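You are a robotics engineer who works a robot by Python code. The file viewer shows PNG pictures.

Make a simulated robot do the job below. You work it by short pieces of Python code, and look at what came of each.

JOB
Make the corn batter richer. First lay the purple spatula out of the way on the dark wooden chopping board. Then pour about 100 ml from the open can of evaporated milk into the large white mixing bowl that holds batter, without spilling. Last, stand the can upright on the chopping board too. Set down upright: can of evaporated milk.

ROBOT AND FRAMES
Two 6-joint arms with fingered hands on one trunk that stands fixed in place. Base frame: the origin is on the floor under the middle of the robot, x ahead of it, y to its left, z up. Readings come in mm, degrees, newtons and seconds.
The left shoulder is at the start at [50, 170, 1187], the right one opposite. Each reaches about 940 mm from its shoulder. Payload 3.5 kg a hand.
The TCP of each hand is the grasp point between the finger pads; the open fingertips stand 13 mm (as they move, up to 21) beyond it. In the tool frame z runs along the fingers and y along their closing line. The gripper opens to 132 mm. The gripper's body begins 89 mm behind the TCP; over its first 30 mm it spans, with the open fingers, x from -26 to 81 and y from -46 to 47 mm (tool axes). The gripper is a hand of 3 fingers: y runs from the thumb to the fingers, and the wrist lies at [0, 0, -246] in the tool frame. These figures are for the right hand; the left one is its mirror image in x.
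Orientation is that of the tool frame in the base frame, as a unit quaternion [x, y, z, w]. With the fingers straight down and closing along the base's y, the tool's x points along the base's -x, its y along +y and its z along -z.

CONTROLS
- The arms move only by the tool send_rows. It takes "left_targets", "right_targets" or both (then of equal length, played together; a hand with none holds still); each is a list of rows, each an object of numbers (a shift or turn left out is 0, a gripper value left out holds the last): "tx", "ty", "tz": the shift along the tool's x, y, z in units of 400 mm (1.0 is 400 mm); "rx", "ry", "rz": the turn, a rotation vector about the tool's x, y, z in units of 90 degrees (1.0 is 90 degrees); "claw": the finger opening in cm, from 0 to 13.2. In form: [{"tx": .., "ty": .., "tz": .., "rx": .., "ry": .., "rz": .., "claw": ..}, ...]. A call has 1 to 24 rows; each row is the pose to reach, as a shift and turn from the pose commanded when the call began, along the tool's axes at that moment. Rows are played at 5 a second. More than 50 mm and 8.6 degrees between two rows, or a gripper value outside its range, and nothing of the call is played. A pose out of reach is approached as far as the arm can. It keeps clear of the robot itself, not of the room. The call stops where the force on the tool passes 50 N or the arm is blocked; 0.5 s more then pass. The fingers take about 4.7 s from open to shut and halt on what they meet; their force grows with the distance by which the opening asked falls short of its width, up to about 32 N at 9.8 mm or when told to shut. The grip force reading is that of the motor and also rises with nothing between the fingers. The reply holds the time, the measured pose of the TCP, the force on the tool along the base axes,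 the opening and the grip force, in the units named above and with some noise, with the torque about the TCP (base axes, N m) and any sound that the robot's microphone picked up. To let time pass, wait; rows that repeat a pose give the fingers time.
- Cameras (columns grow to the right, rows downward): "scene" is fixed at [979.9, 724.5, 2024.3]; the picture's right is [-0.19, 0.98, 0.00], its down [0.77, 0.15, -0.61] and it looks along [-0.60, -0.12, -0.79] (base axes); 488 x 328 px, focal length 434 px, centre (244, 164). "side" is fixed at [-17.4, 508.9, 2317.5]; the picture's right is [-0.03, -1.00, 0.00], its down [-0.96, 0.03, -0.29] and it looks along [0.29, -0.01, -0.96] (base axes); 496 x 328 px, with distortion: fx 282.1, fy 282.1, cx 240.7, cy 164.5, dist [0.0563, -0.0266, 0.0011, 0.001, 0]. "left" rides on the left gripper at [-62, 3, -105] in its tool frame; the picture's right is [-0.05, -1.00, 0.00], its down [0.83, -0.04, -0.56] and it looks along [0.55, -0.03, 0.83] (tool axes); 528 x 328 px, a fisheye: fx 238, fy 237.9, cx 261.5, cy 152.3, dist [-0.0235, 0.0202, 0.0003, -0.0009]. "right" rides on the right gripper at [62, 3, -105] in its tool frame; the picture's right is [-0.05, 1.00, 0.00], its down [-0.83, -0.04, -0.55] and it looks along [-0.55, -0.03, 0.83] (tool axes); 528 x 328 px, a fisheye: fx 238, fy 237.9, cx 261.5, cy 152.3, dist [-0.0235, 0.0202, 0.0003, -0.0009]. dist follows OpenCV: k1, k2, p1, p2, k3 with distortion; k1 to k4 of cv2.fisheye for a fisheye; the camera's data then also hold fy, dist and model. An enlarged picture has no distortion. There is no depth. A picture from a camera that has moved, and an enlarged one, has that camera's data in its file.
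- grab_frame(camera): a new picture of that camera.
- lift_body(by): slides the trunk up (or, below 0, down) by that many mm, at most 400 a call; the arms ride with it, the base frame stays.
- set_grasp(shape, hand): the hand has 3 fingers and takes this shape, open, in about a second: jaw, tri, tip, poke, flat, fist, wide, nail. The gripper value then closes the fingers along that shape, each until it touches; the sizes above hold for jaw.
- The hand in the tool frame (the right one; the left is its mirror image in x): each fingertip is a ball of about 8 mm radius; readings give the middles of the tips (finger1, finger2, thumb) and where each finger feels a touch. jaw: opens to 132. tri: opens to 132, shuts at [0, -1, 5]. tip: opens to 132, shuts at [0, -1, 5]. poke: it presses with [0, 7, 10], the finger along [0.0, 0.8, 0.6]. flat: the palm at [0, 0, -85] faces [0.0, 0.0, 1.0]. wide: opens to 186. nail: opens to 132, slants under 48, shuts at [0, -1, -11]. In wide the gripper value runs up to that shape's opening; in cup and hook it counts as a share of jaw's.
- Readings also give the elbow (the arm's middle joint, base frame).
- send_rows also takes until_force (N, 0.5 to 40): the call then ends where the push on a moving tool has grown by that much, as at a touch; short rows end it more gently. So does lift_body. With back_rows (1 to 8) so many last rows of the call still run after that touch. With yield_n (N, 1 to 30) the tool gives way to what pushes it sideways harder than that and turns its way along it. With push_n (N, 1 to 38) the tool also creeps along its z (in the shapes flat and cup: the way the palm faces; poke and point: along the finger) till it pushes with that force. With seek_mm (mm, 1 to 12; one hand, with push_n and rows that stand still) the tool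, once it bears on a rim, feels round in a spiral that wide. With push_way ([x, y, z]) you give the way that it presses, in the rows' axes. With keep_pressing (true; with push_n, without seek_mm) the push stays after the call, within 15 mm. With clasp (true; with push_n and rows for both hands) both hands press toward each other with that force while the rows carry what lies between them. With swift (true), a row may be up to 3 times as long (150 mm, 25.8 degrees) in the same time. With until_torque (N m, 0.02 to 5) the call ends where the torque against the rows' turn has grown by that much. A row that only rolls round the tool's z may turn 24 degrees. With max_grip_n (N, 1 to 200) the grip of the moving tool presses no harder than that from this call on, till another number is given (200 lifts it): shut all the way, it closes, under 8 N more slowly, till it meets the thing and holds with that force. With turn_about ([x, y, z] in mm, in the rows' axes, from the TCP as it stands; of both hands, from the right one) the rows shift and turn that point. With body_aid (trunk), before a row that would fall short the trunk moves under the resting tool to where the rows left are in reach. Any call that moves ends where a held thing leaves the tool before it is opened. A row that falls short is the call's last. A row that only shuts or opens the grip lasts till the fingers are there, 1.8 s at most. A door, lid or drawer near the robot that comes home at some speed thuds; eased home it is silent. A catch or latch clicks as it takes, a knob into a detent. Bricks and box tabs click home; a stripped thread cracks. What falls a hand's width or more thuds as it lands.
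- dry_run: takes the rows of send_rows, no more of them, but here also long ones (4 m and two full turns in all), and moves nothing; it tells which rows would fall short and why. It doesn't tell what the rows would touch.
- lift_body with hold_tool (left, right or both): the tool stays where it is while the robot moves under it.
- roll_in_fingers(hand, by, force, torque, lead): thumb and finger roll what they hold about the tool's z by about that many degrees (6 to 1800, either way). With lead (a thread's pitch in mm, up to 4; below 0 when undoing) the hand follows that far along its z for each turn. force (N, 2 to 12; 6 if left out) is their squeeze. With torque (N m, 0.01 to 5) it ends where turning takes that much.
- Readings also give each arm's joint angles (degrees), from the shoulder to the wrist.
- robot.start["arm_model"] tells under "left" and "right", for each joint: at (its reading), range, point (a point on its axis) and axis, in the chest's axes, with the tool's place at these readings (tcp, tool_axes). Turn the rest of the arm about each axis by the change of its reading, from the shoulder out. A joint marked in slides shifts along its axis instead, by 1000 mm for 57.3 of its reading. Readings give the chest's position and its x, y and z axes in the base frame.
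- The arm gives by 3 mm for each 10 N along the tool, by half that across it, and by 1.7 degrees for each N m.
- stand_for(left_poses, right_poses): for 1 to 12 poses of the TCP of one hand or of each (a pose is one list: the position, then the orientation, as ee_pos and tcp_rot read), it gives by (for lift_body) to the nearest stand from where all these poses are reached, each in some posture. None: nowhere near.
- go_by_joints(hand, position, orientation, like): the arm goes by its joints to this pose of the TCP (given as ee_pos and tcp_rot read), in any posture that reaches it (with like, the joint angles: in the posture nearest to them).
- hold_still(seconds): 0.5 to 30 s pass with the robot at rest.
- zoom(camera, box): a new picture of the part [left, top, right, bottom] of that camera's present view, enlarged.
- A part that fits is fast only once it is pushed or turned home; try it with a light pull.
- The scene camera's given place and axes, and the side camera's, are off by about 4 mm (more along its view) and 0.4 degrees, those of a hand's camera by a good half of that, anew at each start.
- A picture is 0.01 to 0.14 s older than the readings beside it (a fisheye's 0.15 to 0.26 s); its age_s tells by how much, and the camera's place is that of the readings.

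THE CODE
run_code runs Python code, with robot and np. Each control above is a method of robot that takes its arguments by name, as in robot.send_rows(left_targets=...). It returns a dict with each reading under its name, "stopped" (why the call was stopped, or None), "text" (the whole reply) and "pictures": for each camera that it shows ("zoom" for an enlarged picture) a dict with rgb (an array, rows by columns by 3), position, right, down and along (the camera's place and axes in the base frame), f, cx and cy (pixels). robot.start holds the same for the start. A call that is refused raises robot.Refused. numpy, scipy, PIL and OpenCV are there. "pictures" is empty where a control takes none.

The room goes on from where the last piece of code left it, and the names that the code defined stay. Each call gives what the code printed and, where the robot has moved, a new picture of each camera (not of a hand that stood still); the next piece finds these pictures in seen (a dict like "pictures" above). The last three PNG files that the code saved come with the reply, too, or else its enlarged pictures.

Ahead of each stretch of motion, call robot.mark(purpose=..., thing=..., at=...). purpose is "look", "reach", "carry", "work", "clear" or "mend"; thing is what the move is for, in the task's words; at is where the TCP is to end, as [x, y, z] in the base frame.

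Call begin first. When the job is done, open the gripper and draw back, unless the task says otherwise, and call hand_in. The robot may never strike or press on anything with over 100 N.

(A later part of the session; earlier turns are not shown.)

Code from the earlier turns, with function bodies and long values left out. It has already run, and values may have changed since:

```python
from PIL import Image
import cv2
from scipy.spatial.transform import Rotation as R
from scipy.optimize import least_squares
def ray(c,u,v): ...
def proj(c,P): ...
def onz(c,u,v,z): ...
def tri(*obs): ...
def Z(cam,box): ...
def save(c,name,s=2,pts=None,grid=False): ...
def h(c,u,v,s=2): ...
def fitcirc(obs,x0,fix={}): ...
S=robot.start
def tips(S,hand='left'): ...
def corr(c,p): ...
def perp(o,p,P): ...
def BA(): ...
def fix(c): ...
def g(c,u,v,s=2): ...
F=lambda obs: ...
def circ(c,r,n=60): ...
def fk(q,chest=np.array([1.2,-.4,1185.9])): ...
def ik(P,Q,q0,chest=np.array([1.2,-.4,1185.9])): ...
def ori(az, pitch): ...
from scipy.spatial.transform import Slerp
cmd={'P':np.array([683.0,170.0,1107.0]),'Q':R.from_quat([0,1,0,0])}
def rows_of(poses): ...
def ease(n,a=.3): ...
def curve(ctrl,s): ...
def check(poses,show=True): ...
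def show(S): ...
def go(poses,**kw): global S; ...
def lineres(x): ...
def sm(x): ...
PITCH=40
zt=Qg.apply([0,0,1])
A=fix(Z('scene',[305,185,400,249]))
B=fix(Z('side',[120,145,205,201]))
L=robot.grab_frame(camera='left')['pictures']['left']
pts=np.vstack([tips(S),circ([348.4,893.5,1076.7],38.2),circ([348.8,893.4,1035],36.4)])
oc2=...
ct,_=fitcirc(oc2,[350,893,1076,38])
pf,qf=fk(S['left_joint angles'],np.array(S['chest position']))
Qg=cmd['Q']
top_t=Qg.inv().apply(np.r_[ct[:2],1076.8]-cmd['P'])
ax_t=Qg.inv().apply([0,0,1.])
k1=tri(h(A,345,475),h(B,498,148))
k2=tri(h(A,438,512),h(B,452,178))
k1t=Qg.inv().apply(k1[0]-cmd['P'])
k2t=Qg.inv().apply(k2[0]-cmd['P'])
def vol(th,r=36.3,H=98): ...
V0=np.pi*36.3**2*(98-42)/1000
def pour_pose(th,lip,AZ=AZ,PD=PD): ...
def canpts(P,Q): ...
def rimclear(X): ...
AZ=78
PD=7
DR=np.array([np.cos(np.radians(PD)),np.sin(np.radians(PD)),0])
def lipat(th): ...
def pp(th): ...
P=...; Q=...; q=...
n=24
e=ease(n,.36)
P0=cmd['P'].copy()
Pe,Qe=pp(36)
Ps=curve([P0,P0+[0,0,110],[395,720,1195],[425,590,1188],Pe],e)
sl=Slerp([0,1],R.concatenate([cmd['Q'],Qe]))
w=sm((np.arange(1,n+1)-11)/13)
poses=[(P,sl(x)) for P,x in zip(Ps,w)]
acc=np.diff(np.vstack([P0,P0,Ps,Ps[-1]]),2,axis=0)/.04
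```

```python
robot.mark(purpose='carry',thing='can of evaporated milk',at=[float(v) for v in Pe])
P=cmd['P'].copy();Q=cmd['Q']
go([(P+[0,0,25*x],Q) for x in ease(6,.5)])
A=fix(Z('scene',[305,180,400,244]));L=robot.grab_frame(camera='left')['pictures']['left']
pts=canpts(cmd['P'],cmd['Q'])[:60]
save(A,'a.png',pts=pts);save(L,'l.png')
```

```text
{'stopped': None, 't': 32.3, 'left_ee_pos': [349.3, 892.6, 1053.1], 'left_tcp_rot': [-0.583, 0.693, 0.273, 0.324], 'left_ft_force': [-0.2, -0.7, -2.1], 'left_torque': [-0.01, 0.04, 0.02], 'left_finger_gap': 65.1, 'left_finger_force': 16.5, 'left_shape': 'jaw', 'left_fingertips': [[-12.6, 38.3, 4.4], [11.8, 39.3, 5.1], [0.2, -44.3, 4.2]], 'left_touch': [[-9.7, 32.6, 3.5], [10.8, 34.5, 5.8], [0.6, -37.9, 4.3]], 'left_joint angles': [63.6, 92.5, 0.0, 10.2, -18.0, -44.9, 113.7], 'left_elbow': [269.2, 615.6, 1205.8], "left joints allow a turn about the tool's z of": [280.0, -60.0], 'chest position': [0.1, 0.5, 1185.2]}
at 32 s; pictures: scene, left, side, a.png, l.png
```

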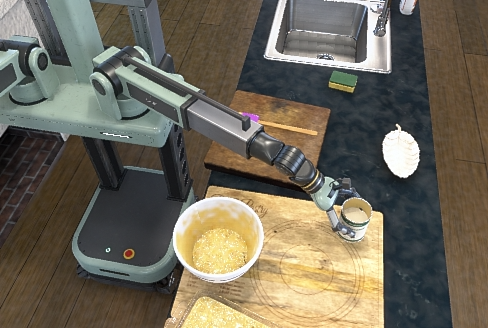

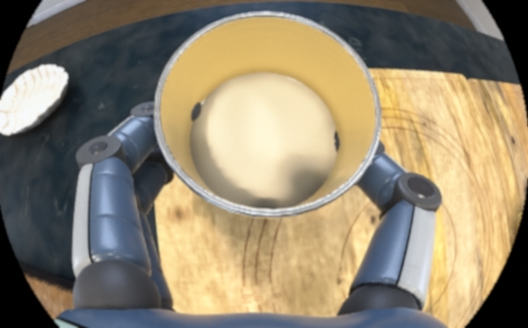

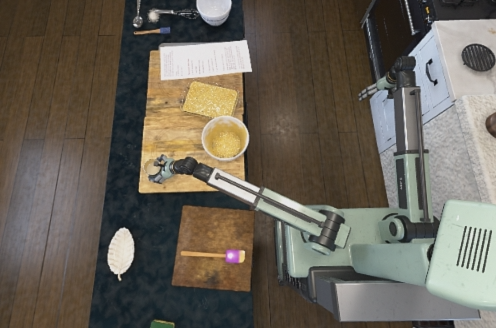

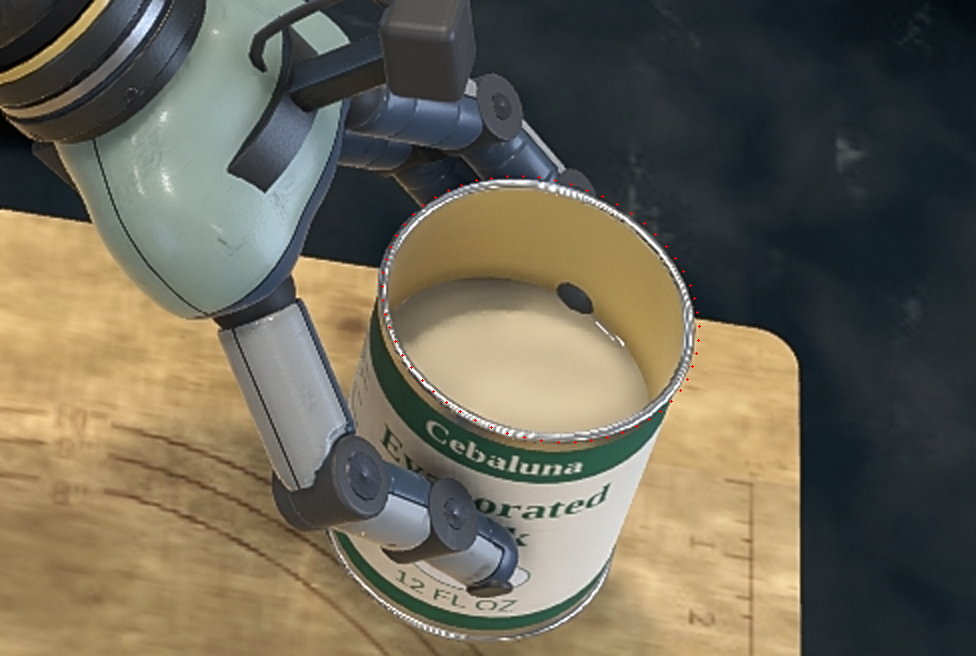

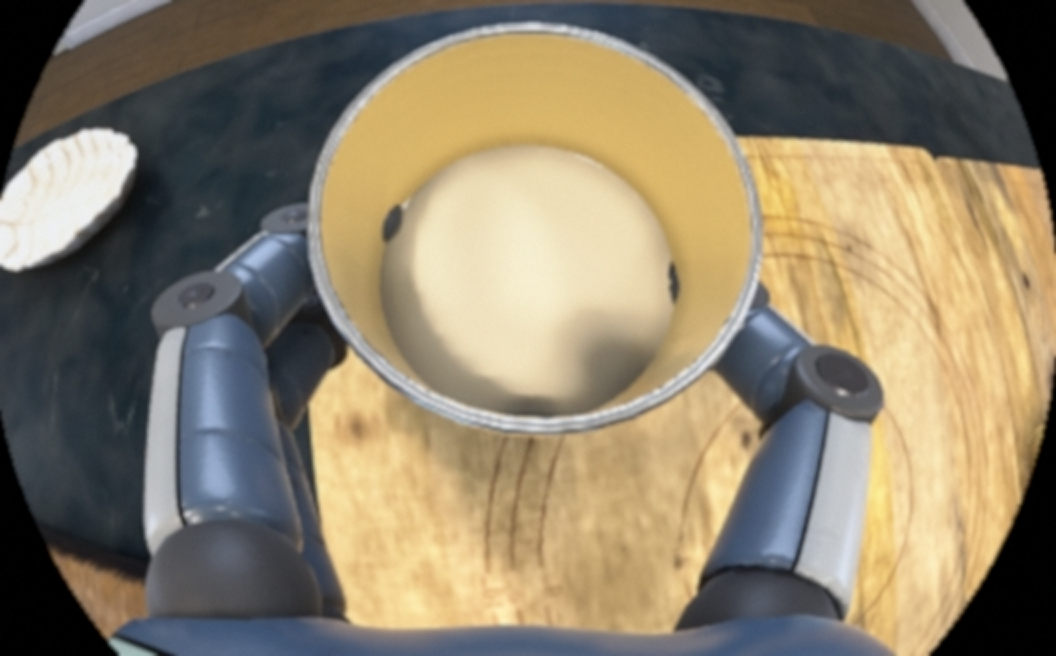

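```python
L5=L;S5=S
P0=cmd['P'].copy()
Ps=curve([P0,P0+[0,-10,90],[395,720,1195],[425,590,1188],Pe],e)
poses=[(P,sl(x)) for P,x in zip(Ps,w)]
print([round(rimclear(canpts(*p))) for p in poses])
robot.mark(purpose='carry',thing='can of evaporated milk',at=[float(v) for v in Pe])
go(poses)
S=robot.hold_still(seconds=3); show(S)
A=fix(Z('scene',[160,165,290,252]));B=fix(Z('side',[185,112,275,171]));L=robot.grab_frame(camera='left')['pictures']['left']
X=canpts(cmd['P'],cmd['Q']);pts=np.vstack([X[:60],X[-60:]])
save(A,'a.png',pts=pts);save(B,'b.png',pts=pts);save(L,'l.png')
```

```text
[208, 208, 207, 204, 200, 192, 179, 161, 140, 117, 95, 73, 54, 39, 31, 28, 25, 24, 24, 24, 23, 23, 22, 22]
{'stopped': None, 't': 37.4, 'left_ee_pos': [433.2, 557.2, 1163.9], 'left_tcp_rot': [-0.475, 0.779, 0.402, 0.077], 'left_ft_force': [0.2, 0.8, -2.6], 'left_torque': [0.02, 0.01, 0.0], 'left_finger_gap': 65.2, 'left_finger_force': 16.7, 'left_shape': 'jaw', 'left_fingertips': [[-12.1, 36.5, 5.2], [12.6, 38.4, 5.1], [-0.2, -44.8, 4.0]], 'left_touch': [[-10.4, 31.9, 2.9], [10.9, 32.9, 4.7], [0.0, -39.6, 4.2]], 'left_joint angles': [25.6, 105.9, 0.0, 5.5, -48.6, -96.8, 116.9], 'left_elbow': [409.6, 343.3, 1301.2], "left joints allow a turn about the tool's z of": [280.0, -50.0], 'chest position': [0.5, 0.4, 1185.8]}
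{'stopped': None, 't': 40.4, 'left_ee_pos': [433.3, 557.2, 1164.1], 'left_tcp_rot': [-0.475, 0.779, 0.402, 0.077], 'left_ft_force': [-0.1, 0.6, -3.2], 'left_mean force': [-0.02, 0.04, -3.02], 'left_torque': [0.01, -0.02, 0.0], 'left_finger_gap': 65.2, 'left_finger_force': 17.0, 'left_shape': 'jaw', 'left_fingertips': [[-12.1, 36.5, 5.2], [12.6, 38.4, 5.1], [-0.2, -44.8, 4.0]], 'left_touch': [[-10.0, 31.4, 2.5], [10.7, 33.5, 4.9], [-0.2, -39.6, 3.7]], 'left_joint angles': [25.6, 106.0, 0.0, 5.5, -48.5, -96.8, 116.9], 'left_elbow': [409.6, 343.3, 1301.2], 'chest position': [0.5, 0.4, 1185.8]}
at 40 s; pictures: scene, left, side, a.png, b.png, l.png
```

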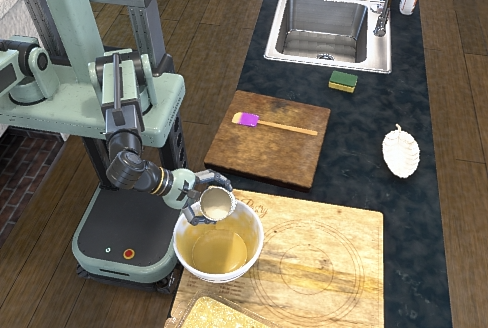

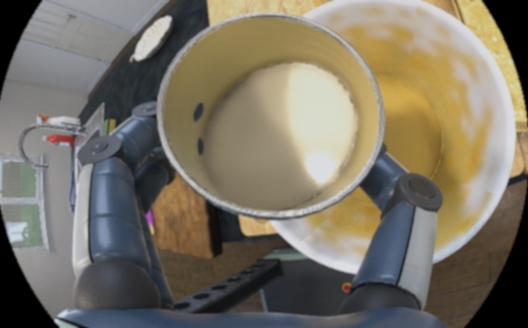

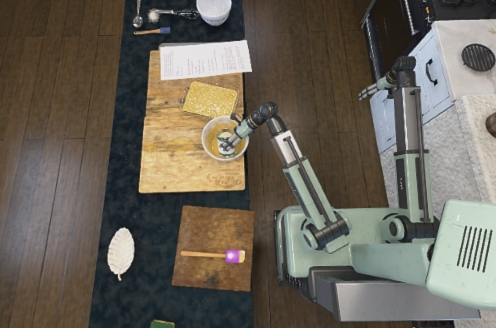

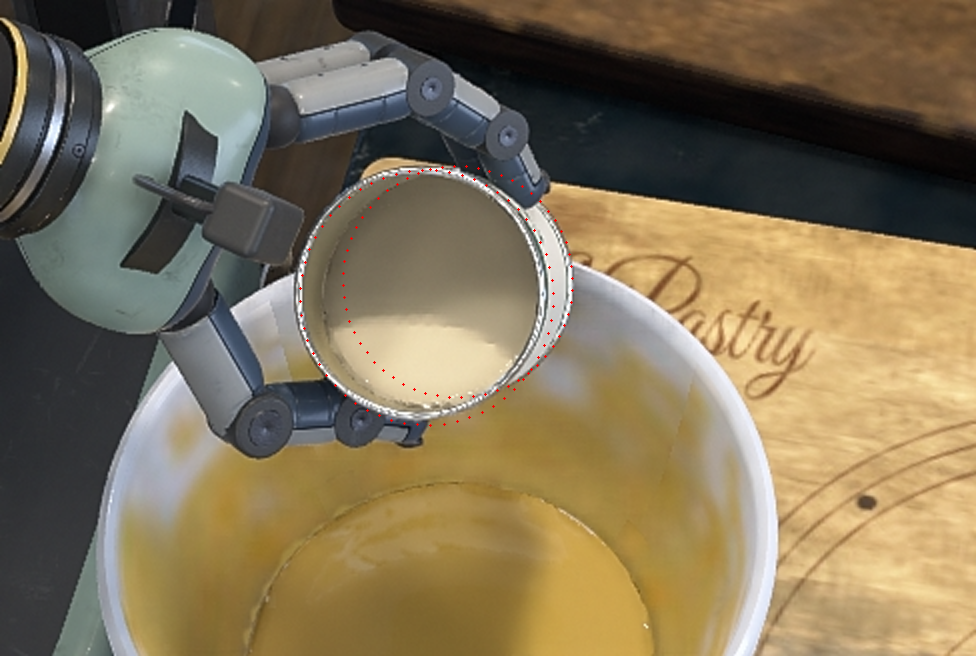

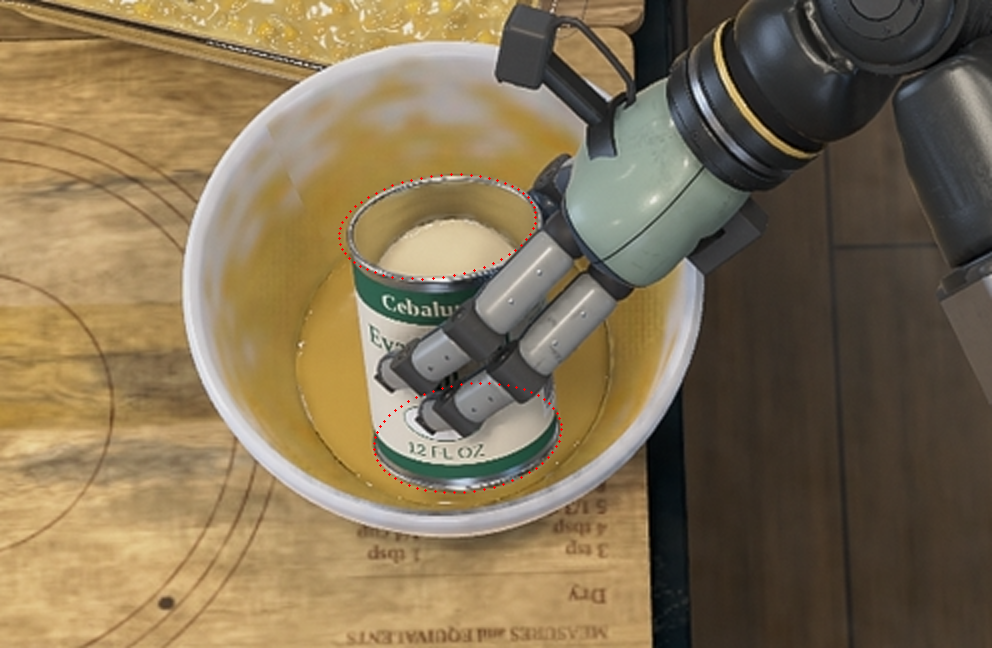

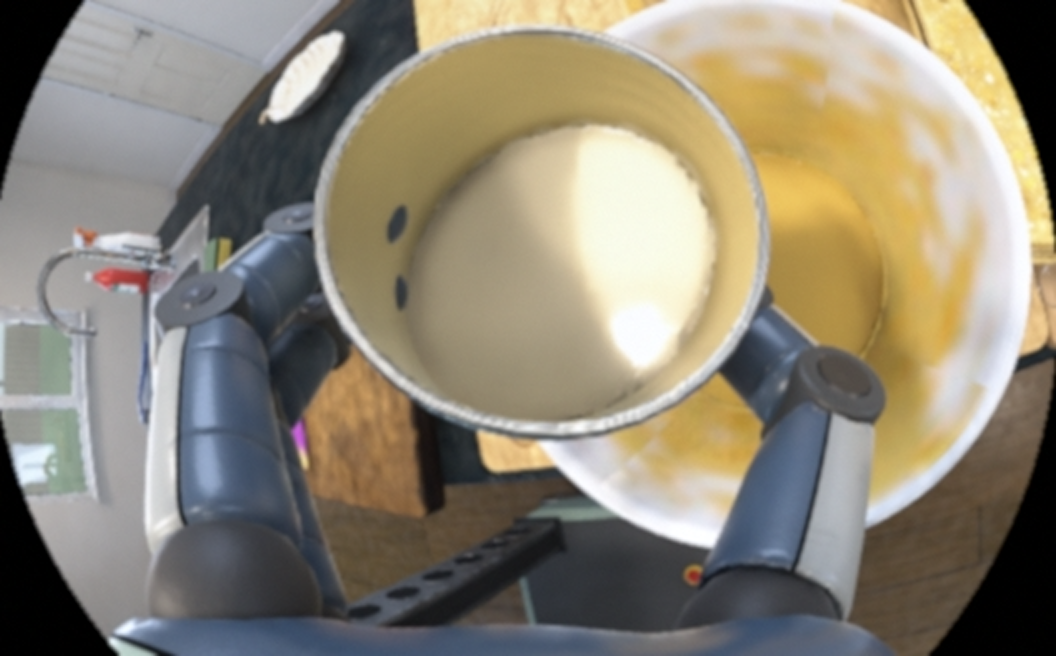

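```python
L6=L;S6=S;A6=A;B6_=B
robot.mark(purpose='work',thing='can of evaporated milk',at=[float(v) for v in pp(63)[0]])
go([pp(36+25*x) for x in ease(18,.3)])
Ap=fix(Z('scene',[160,180,290,267]))
S=robot.hold_still(seconds=1.5); print(S['left_mean force'])
S=robot.hold_still(seconds=3); show(S)
A=fix(Z('scene',[160,180,290,267]));B=fix(Z('side',[185,112,275,171]));L=robot.grab_frame(camera='left')['pictures']['left']
X=canpts(cmd['P'],cmd['Q']);pts=np.vstack([X[:60],X[-60:]])
save(Ap,'ap.png');save(A,'a.png',pts=pts);save(B,'b.png',pts=pts)
```

```text
{'stopped': None, 't': 44.1, 'left_ee_pos': [432.7, 556.8, 1163.8], 'left_tcp_rot': [-0.38, 0.789, 0.471, -0.103], 'left_ft_force': [0.4, 0.1, -1.4], 'left_torque': [0.02, -0.03, 0.01], 'left_finger_gap': 65.2, 'left_finger_force': 16.1, 'left_shape': 'jaw', 'left_fingertips': [[-12.0, 36.0, 4.6], [12.6, 38.4, 5.1], [-0.2, -44.8, 4.0]], 'left_touch': [[-9.6, 30.7, 2.8], [11.1, 31.7, 5.3], [0.0, -38.5, 4.4]], 'left_joint angles': [23.5, 101.1, 0.0, 8.4, -59.5, -108.1, 101.5], 'left_elbow': [471.2, 353.7, 1279.5], "left joints allow a turn about the tool's z of": [270.0, -70.0], 'chest position': [0.5, 0.4, 1185.8]}
[0.07, 0.02, -2.08]
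{'stopped': None, 't': 48.6, 'left_ee_pos': [432.7, 556.8, 1163.9], 'left_tcp_rot': [-0.38, 0.788, 0.473, -0.103], 'left_ft_force': [0.4, -0.1, -2.2], 'left_mean force': [-0.02, -0.05, -2.19], 'left_torque': [-0.01, -0.02, -0.05], 'left_finger_gap': 65.1, 'left_finger_force': 16.3, 'left_shape': 'jaw', 'left_fingertips': [[-12.0, 36.0, 4.6], [12.6, 38.4, 5.1], [-0.2, -44.8, 4.0]], 'left_touch': [[-10.1, 30.9, 3.1], [11.1, 31.8, 5.1], [0.5, -39.4, 4.1]], 'left_joint angles': [23.5, 101.1, 0.0, 8.4, -59.5, -108.1, 101.5], 'left_elbow': [471.2, 353.7, 1279.5], 'chest position': [0.5, 0.4, 1185.8]}
at 49 s; pictures: scene, left, side, ap.png, a.png, b.png
```

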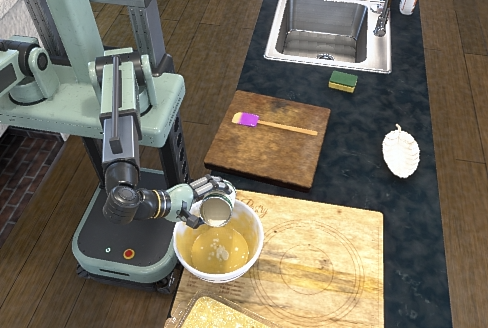

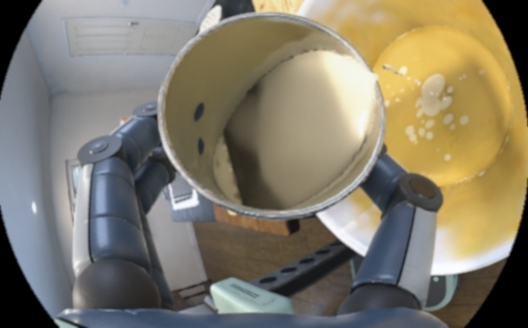

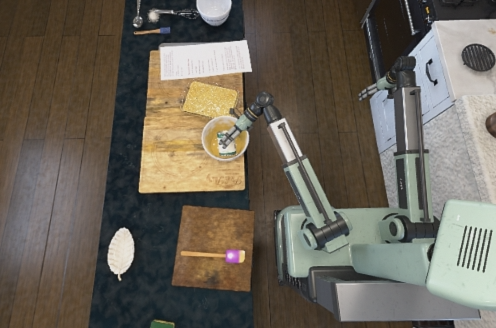

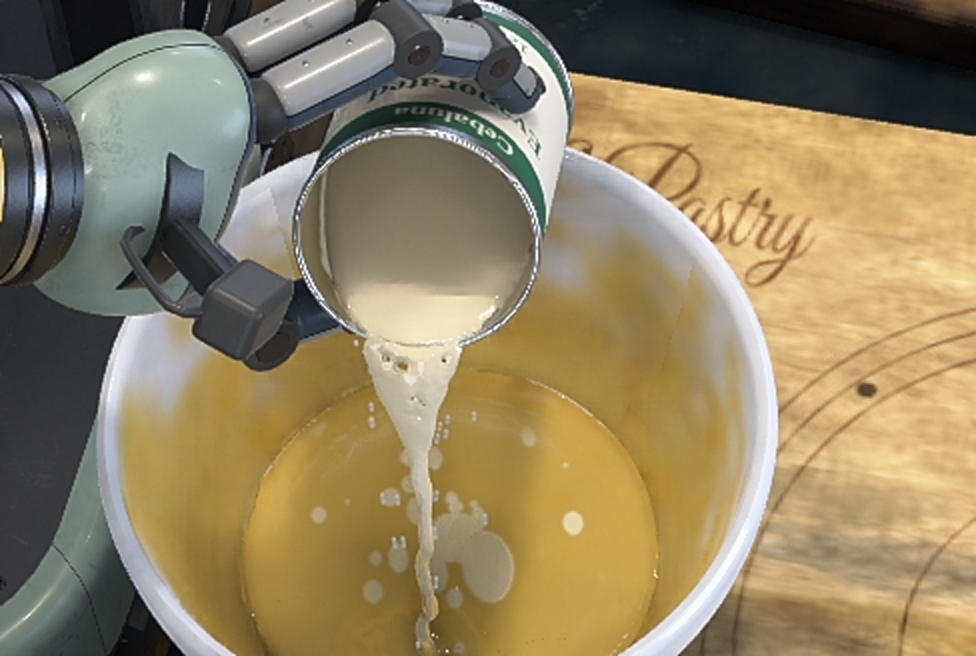

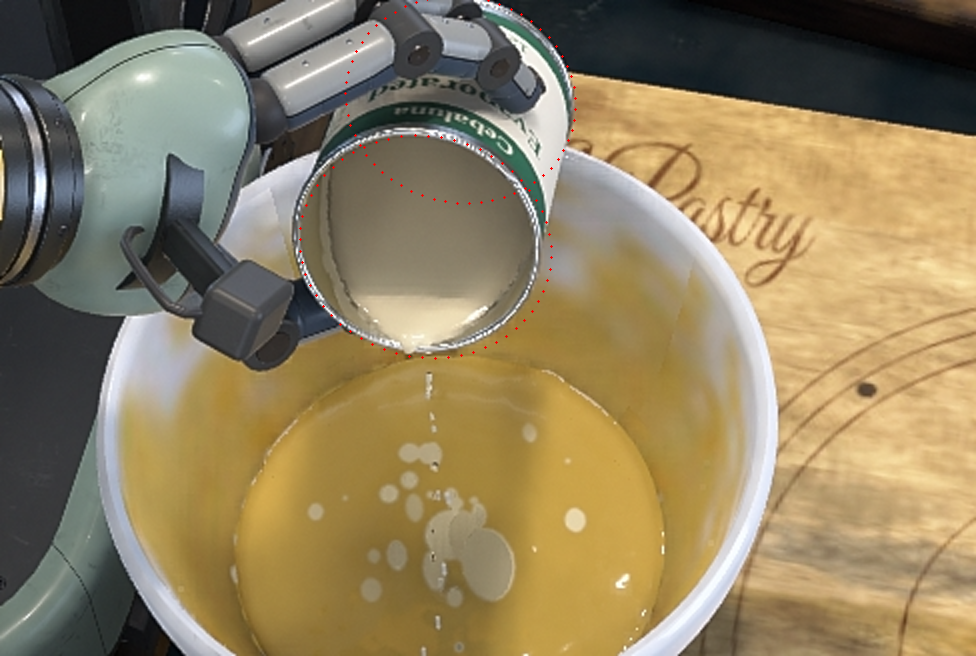

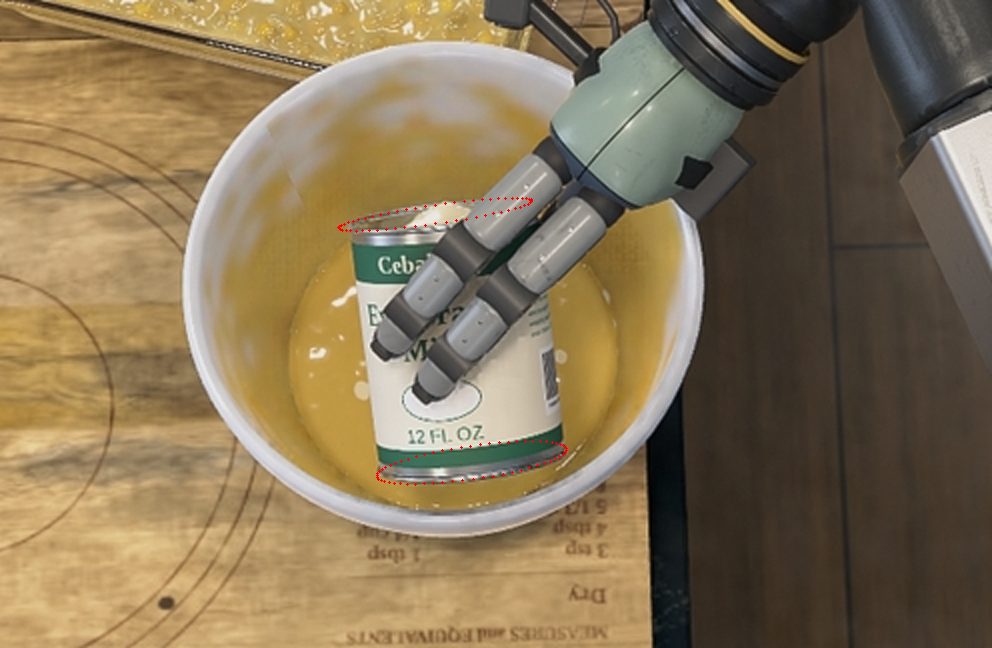

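```python
go([pp(61+2.7*x) for x in ease(4,.5)])
S=robot.hold_still(seconds=1.5); print(S['left_mean force'])
S=robot.hold_still(seconds=3); show(S)
A=fix(Z('scene',[150,175,300,276]));B=fix(Z('side',[185,112,275,171]));L=robot.grab_frame(camera='left')['pictures']['left']
L7=L;S7=S;A7=A;B7=B
save(A,'a.png');save(B,'b.png');save(L,'l.png')
```

```text
{'stopped': None, 't': 52.8, 'left_ee_pos': [433.5, 557.3, 1163.9], 'left_tcp_rot': [-0.367, 0.787, 0.481, -0.122], 'left_ft_force': [-0.2, 0.3, -2.8], 'left_torque': [0.02, 0.01, 0.0], 'left_finger_gap': 65.1, 'left_finger_force': 16.5, 'left_shape': 'jaw', 'left_fingertips': [[-12.0, 36.0, 4.6], [12.6, 38.4, 5.1], [-0.2, -44.8, 4.0]], 'left_touch': [[-9.9, 31.5, 3.1], [11.2, 31.6, 4.7], [0.0, -38.8, 3.5]], 'left_joint angles': [23.3, 100.4, 0.0, 8.7, -61.1, -109.0, 99.7], 'left_elbow': [476.1, 356.0, 1271.8], "left joints allow a turn about the tool's z of": [270.0, -70.0], 'chest position': [0.5, 0.4, 1185.8]}
[0.06, -0.25, -2.03]
{'stopped': None, 't': 57.3, 'left_ee_pos': [433.4, 557.2, 1164.1], 'left_tcp_rot': [-0.366, 0.787, 0.481, -0.124], 'left_ft_force': [0.9, -1.0, -1.7], 'left_mean force': [0.05, -0.08, -1.98], 'left_torque': [0.01, 0.0, 0.01], 'left_finger_gap': 65.1, 'left_finger_force': 16.6, 'left_shape': 'jaw', 'left_fingertips': [[-12.0, 36.0, 4.6], [12.6, 38.4, 5.1], [-0.2, -44.8, 4.0]], 'left_touch': [[-10.4, 30.8, 3.6], [10.9, 32.8, 5.2], [0.9, -40.1, 4.4]], 'left_joint angles': [23.3, 100.4, 0.0, 8.8, -61.2, -109.1, 99.6], 'left_elbow': [476.1, 356.0, 1271.8], 'chest position': [0.5, 0.4, 1185.8]}
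at 57 s; pictures: scene, side, a.png, b.png, l.png
```

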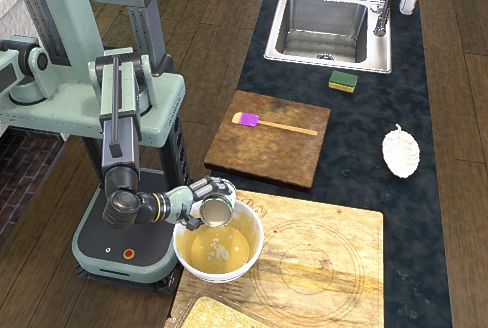

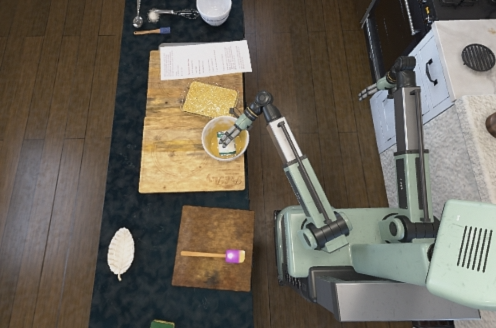

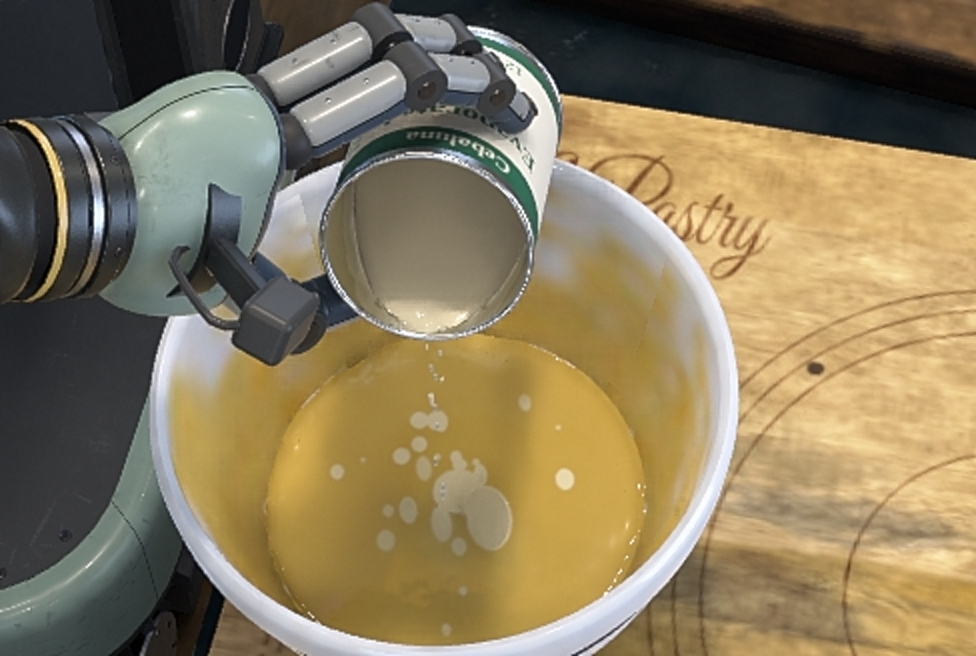

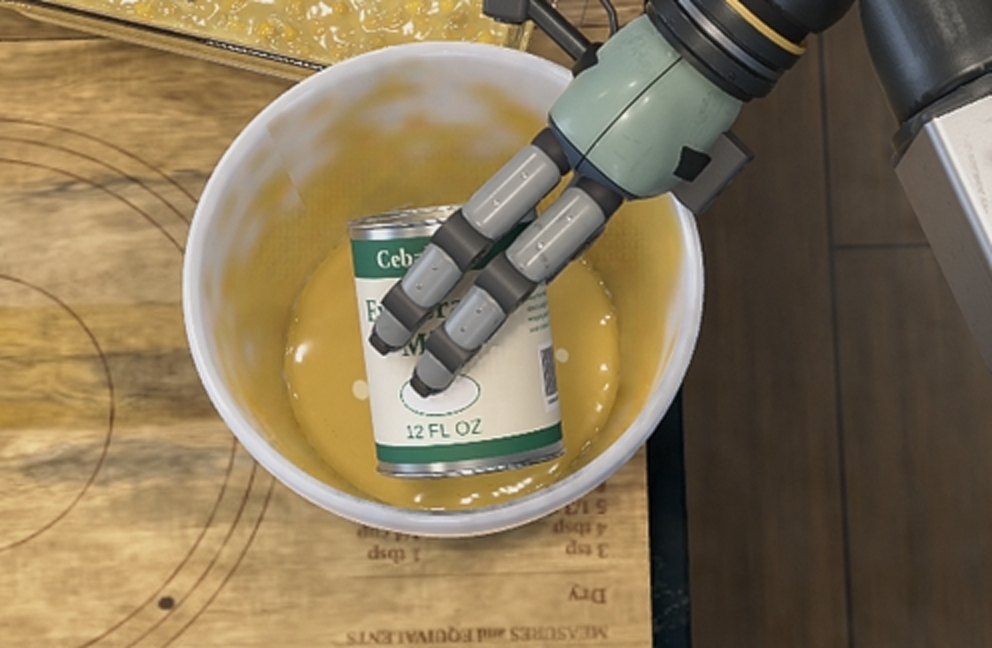

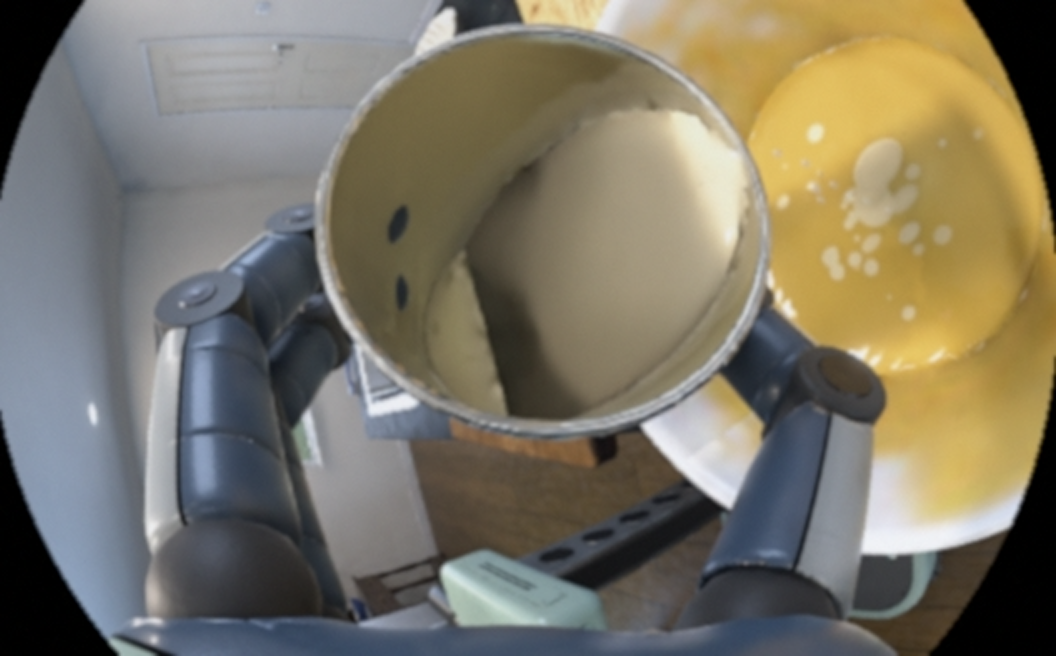

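```python
poses=[pp(63.7-(63.7-15)*x) for x in ease(11,.4)]
poses=[(P+[0,0,4*x],Q) for (P,Q),x in zip(poses,ease(11,.4))]
print([round(rimclear(canpts(*p))) for p in poses])
robot.mark(purpose='work',thing='can of evaporated milk',at=[float(v) for v in poses[-1][0]])
go(poses)
A=fix(Z('scene',[175,165,265,225]));B=fix(Z('side',[188,120,270,174]));L=robot.grab_frame(camera='left')['pictures']['left']
X=canpts(cmd['P'],cmd['Q']);pts=np.vstack([X[:60],X[-60:]])
save(A,'a.png',pts=pts);save(B,'b.png',pts=pts);save(L,'l.png')
```

```text
[17, 17, 18, 20, 22, 24, 26, 27, 28, 29, 29]
{'stopped': None, 't': 59.8, 'left_ee_pos': [441.7, 557.6, 1170.0], 'left_tcp_rot': [-0.536, 0.744, 0.328, 0.228], 'left_ft_force': [0.6, 0.2, -1.3], 'left_torque': [0.03, -0.02, -0.01], 'left_finger_gap': 65.1, 'left_finger_force': 16.3, 'left_shape': 'jaw', 'left_fingertips': [[-12.0, 36.0, 4.6], [12.6, 38.4, 5.1], [-0.2, -44.8, 4.0]], 'left_touch': [[-9.8, 31.1, 3.2], [11.2, 33.5, 5.3], [0.5, -39.1, 3.9]], 'left_joint angles': [27.8, 108.9, 0.0, 2.9, -40.9, -84.7, 128.5], 'left_elbow': [363.2, 332.6, 1308.6], "left joints allow a turn about the tool's z of": [300.0, -40.0], 'chest position': [0.4, 0.4, 1185.8]}
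at 60 s; pictures: scene, left, side, a.png, b.png, l.png
```

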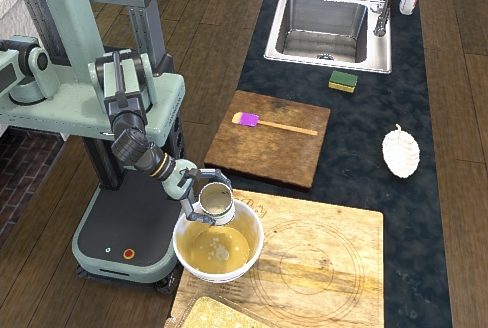

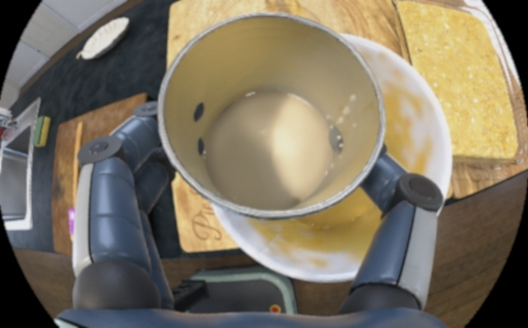

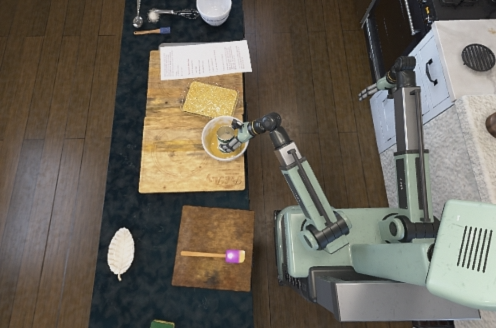

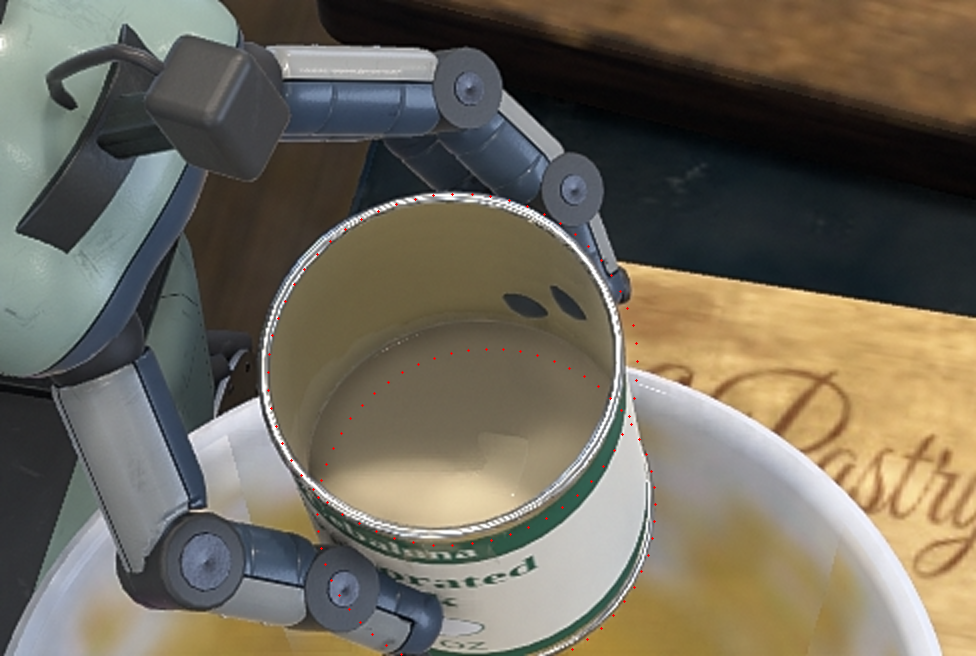

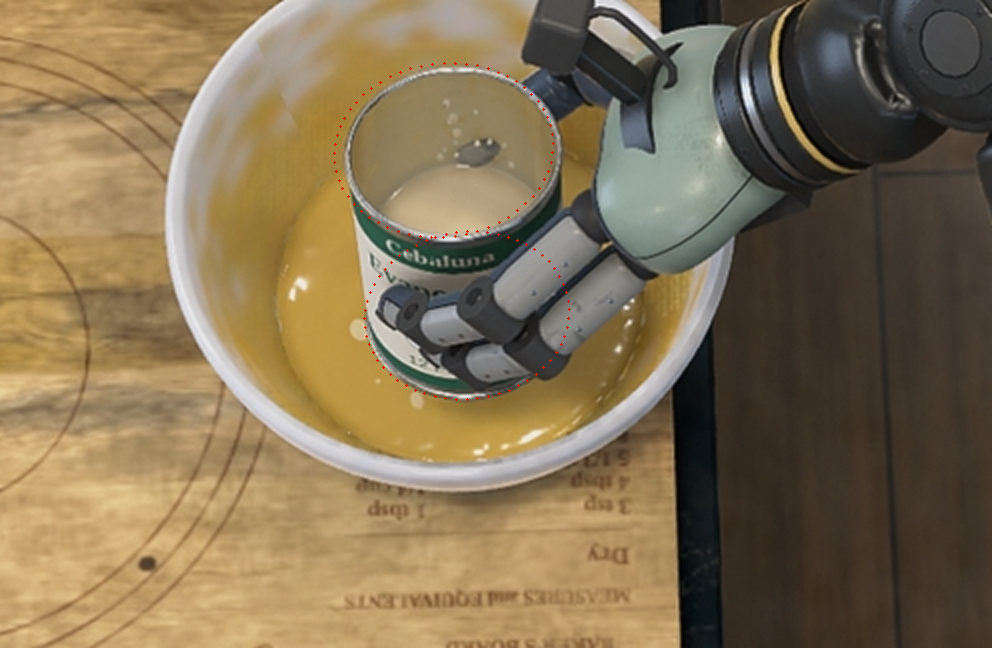

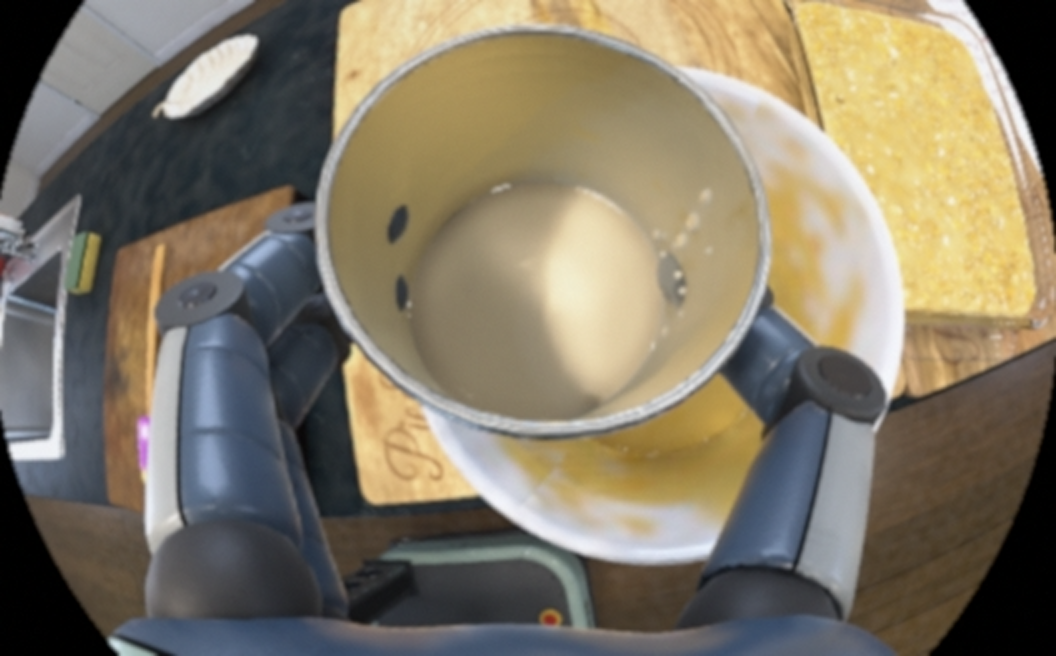

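```python
ot=[h(A,*p) for p in [(450,190),(545,212),(605,275),(627,360),(600,460),(530,522),(435,542),(340,513),(277,445),(258,365),(283,280),(350,217)]]+[h(B,*p) for p in [(460,66),(530,89),(564,150),(535,215),(450,243),(375,220),(344,158),(378,94)]]
obt=[h(A,*p) for p in [(654,500),(649,555),(625,605),(590,640),(650,470)]]+[h(B,*p) for p in [(366,320),(378,358),(415,391),(465,401),(500,397)]]
def axis_of(x): a=np.array([x[3],x[4],1.]); return a/np.linalg.norm(a)
def cres(x):
    a=axis_of(x); r=[]
    for obs,c,rad in ((ot,x[:3],38.3),(obt,x[:3]-98*a,38.7)):
        for o in obs:
            O,d=ray(*o); X=O+d*((c-O)@a)/(d@a); r.append(np.linalg.norm(X-c)-rad)
    return r
s=least_squares(cres,np.r_[cmd['P']+cmd['Q'].apply(top_t),.26,0]); ctop=s.x[:3]; cax=axis_of(s.x); print(ctop,cax*1000,np.std(s.fun),cmd['Q'].apply(ax_t)*1000)
def wallhit(o,c,a,r=36.3):
    O,d=ray(*o); w_=O-c; w_=w_-(w_@a)*a; dp=d-(d@a)*a
    t=(-(w_@dp)+np.sqrt((w_@dp)**2-(dp@dp)*(w_@w_-r*r)))/(dp@dp); return O+t*d
zs=[wallhit(o,ctop,cax)[2] for o in [h(A,*p) for p in [(330,395),(370,353),(410,335),(470,321),(540,329),(590,360)]]+[h(B,*p) for p in [(400,186),(440,165),(480,167),(520,183)]]]
print(np.array(zs)); fb=(ctop[2]-(np.mean(zs[:6])+np.mean(zs[6:]))/2)/cax[2]; print('freeboard',fb,'poured',(fb-41.7)*np.pi*36.3**2/1000)
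top_t0,ax_t0=top_t,ax_t
top_t=cmd['Q'].inv().apply(ctop-cmd['P']); ax_t=cmd['Q'].inv().apply(cax); print(top_t,ax_t*1000,np.degrees(np.arccos(ax_t@ax_t0)))
def upright(az):
    Q=ori(az,PITCH); a=Q.apply(ax_t); v=np.cross(a,[0,0,1]); return R.from_rotvec(v/np.linalg.norm(v)*np.arcsin(np.linalg.norm(v)))*Q
Qe=upright(128); Pe=np.array([108,715,955.5+100+9])-Qe.apply(top_t)
n=24;e=ease(n,.33);P0=cmd['P'].copy()
Ps=curve([P0,[340,640,1185],[130,712,1140],Pe+[0,0,45],Pe],e)
t=np.arange(1,n+1)/n
Qu=upright(78); rv=(cmd['Q']*Qu.inv()).as_rotvec()
azs=np.r_[50*ease(17,.3),[50]*7]
poses=[(P,R.from_euler('z',a,degrees=True)*R.from_rotvec(rv*(1-sm(x/.4)))*Qu) for P,a,x in zip(Ps,azs,t)]
check(poses);print([round(rimclear(canpts(*p))) for p in poses])
print([round(rimclear(np.array([p[0]+p[1].apply([0,0,-z]) for z in (100,170,246)]))-60) for p in poses])
```

```text
[ 456.5  556.9 1214.4] [243.8   8.  969.8] 0.586805731061493 [256.9  31.5 965.9]
[1152.2 1153.4 1151.7 1152.7 1154.5 1153.5 1153.5 1154.6 1152.6 1152.5]
freeboard 63.14549674636647 poured 88.77674817615714
[-32.6  -3.  -31.6] [-749.1    8.4 -662.4] 1.5614222220169416
[ 441.9  559.9 1171.2] d 1 r 0.5 [ 28.  108.9   0.    3.  -40.7 -84.8 128.8]
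[ 438.4  562.6 1171.6] d 4 r 1.7 [ 28.5 109.    0.    3.  -40.6 -84.6 130. ]
[ 431.2  568.1 1172.5] d 9 r 2.9 [ 29.4 109.1   0.    2.9 -40.6 -84.6 132.2]
[ 420.   576.5 1173.7] d 14 r 3.9 [ 30.7 109.3   0.    2.8 -40.7 -84.7 134.9]
[ 404.7  587.5 1175. ] d 19 r 4.5 [ 32.5 109.4   0.    2.7 -41.  -84.7 137.9]
[ 385.7  600.5 1176. ] d 23 r 4.6 [ 34.8 109.6   0.    2.5 -41.2 -84.5 140.6]
[ 363.9  614.4 1176.4] d 26 r 4.5 [ 37.4 109.6   0.    2.3 -41.3 -84.2 142.9]
[ 340.4  628.3 1175.9] d 27 r 4.3 [ 40.2 109.5   0.    2.2 -41.6 -83.9 144.9]
[ 316.2  641.3 1174.5] d 28 r 4.1 [ 42.9 109.3   0.    2.1 -42.  -84.  146.6]
[ 291.6  653.3 1172. ] d 28 r 4.0 [ 45.5 108.9   0.    2.2 -42.5 -84.5 147.9]
[ 266.5  664.2 1168.4] d 28 r 4.0 [ 48.2 108.4   0.    2.2 -43.1 -84.9 149.2]
[ 241.2  673.8 1163.8] d 28 r 4.0 [ 50.9 107.8   0.    2.3 -43.6 -85.3 150.6]
[ 215.7  682.6 1158. ] d 28 r 3.9 [ 53.6 107.    0.    2.3 -44.1 -85.6 152. ]
[ 190.5  691.1 1151. ] d 28 r 3.3 [ 56.4 106.1   0.    2.4 -44.3 -85.2 153. ]
[ 165.8  699.2 1142.1] d 28 r 2.3 [ 59.3 105.    0.    2.3 -44.2 -84.1 153.3]
[ 142.2  706.7 1130. ] d 27 r 1.2 [ 62.2 103.5   0.    2.  -43.7 -81.9 153.1]
[ 122.4  712.3 1112.3] d 27 r 0.3 [ 64.8 101.4   0.    1.6 -43.2 -78.8 152.9]
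[ 112.9  713.7 1088.5] d 26 r 0.0 [ 66.   98.5   0.    1.2 -43.2 -75.8 154.1]
[ 107.9  714.2 1066.2] d 23 r 0.0 [ 66.6  95.6   0.    1.  -43.6 -73.3 155.7]
[ 105.4  714.4 1047.5] d 19 r 0.0 [ 66.9  93.2   0.    0.9 -44.  -71.3 157.2]
[ 104.4  714.5 1033.5] d 14 r 0.0 [ 67.1  91.3   0.    0.8 -44.4 -69.9 158.5]
[ 104.1  714.6 1024.5] d 9 r 0.0 [ 67.1  90.1   0.    0.8 -44.8 -69.  159.3]
[ 104.   714.6 1020.1] d 4 r 0.0 [ 67.1  89.6   0.    0.8 -44.9 -68.6 159.8]
[ 104.   714.6 1019.1] d 1 r 0.0 [ 67.1  89.4   0.    0.8 -44.9 -68.5 159.9]
every row is in reach
left fingertips at the last pose, as now bent (base frame): [[69.0, 702.0, 1023.0], [77.0, 688.0, 1005.0], [138.0, 745.0, 1014.0]]
[25, 24, 21, 18, 15, 15, 16, 20, 39, 64, 90, 117, 144, 170, 196, 221, 241, 251, 256, 258, 260, 261, 261, 261]
[76, 77, 78, 79, 79, 79, 79, 80, 83, 88, 96, 105, 117, 130, 144, 152, 157, 151, 139, 130, 124, 119, 117, 117]
at 60 s; pictures: scene, side
```

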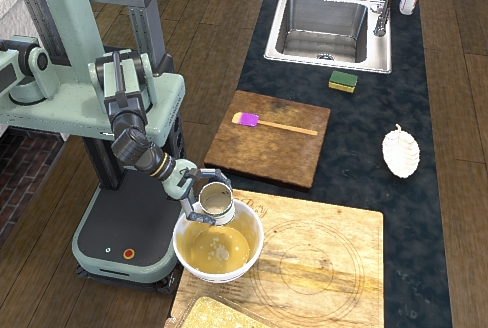

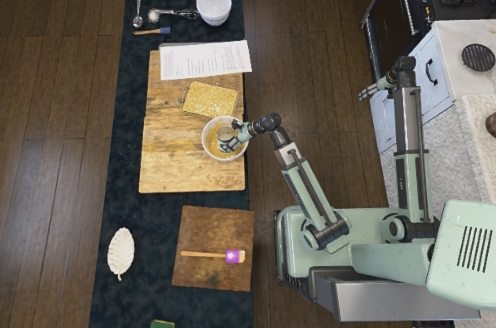

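```python
L8=robot.grab_frame(camera='left')['pictures']['left'];S8=S;A8=A;B8=B
def crop(c,name,s=4):
    im=np.ascontiguousarray(c['rgb'][0:225,145:395]).astype(np.uint8); Image.fromarray(cv2.resize(im,None,fx=s,fy=s,interpolation=cv2.INTER_CUBIC)).save(name)
def hc(c,u,v,s=4): return (c,(u+.5)/s-.5+145,(v+.5)/s-.5)
crop(L5,'c5.png');crop(L6,'c6.png');crop(L8,'c8.png')
o0=[h(A6,*p) for p in [(450,481),(380,492),(320,525),(270,577),(248,635),(530,495),(590,531),(635,585),(652,630)]]+[h(B6_,*p) for p in [(297,370),(305,315),(330,272),(312,425),(365,484),(450,505),(575,450),(609,370),(600,310)]]
o1=[h(A7,*p) for p in [(490,335),(560,357),(620,412),(647,490),(635,560),(385,342),(320,382),(278,445),(266,515),(282,580)]]+[h(B7,*p) for p in [(284,360),(295,300),(335,248),(300,430),(350,490),(620,360),(610,300),(590,262),(605,425),(570,475)]]
for o in (o0,o1): print(fitcirc(o,[484,563,1006,72]),fitcirc(o,[484,563,1006,72],fix={0:484.4,1:563.1}))
```

```text
(array([ 484.4,  562.9, 1004.4,   70.5]), np.float64(0.6371710952598391)) (array([ 484.4,  563.1, 1004.4,   70.5]), np.float64(0.6481141279262106))
(array([ 482.8,  563.3, 1008.2,   76. ]), np.float64(0.7373419369864194)) (array([ 484.4,  563.1, 1008.7,   76.2]), np.float64(1.1337047592977392))
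at 60 s; pictures: c5.png, c6.png, c8.png
```

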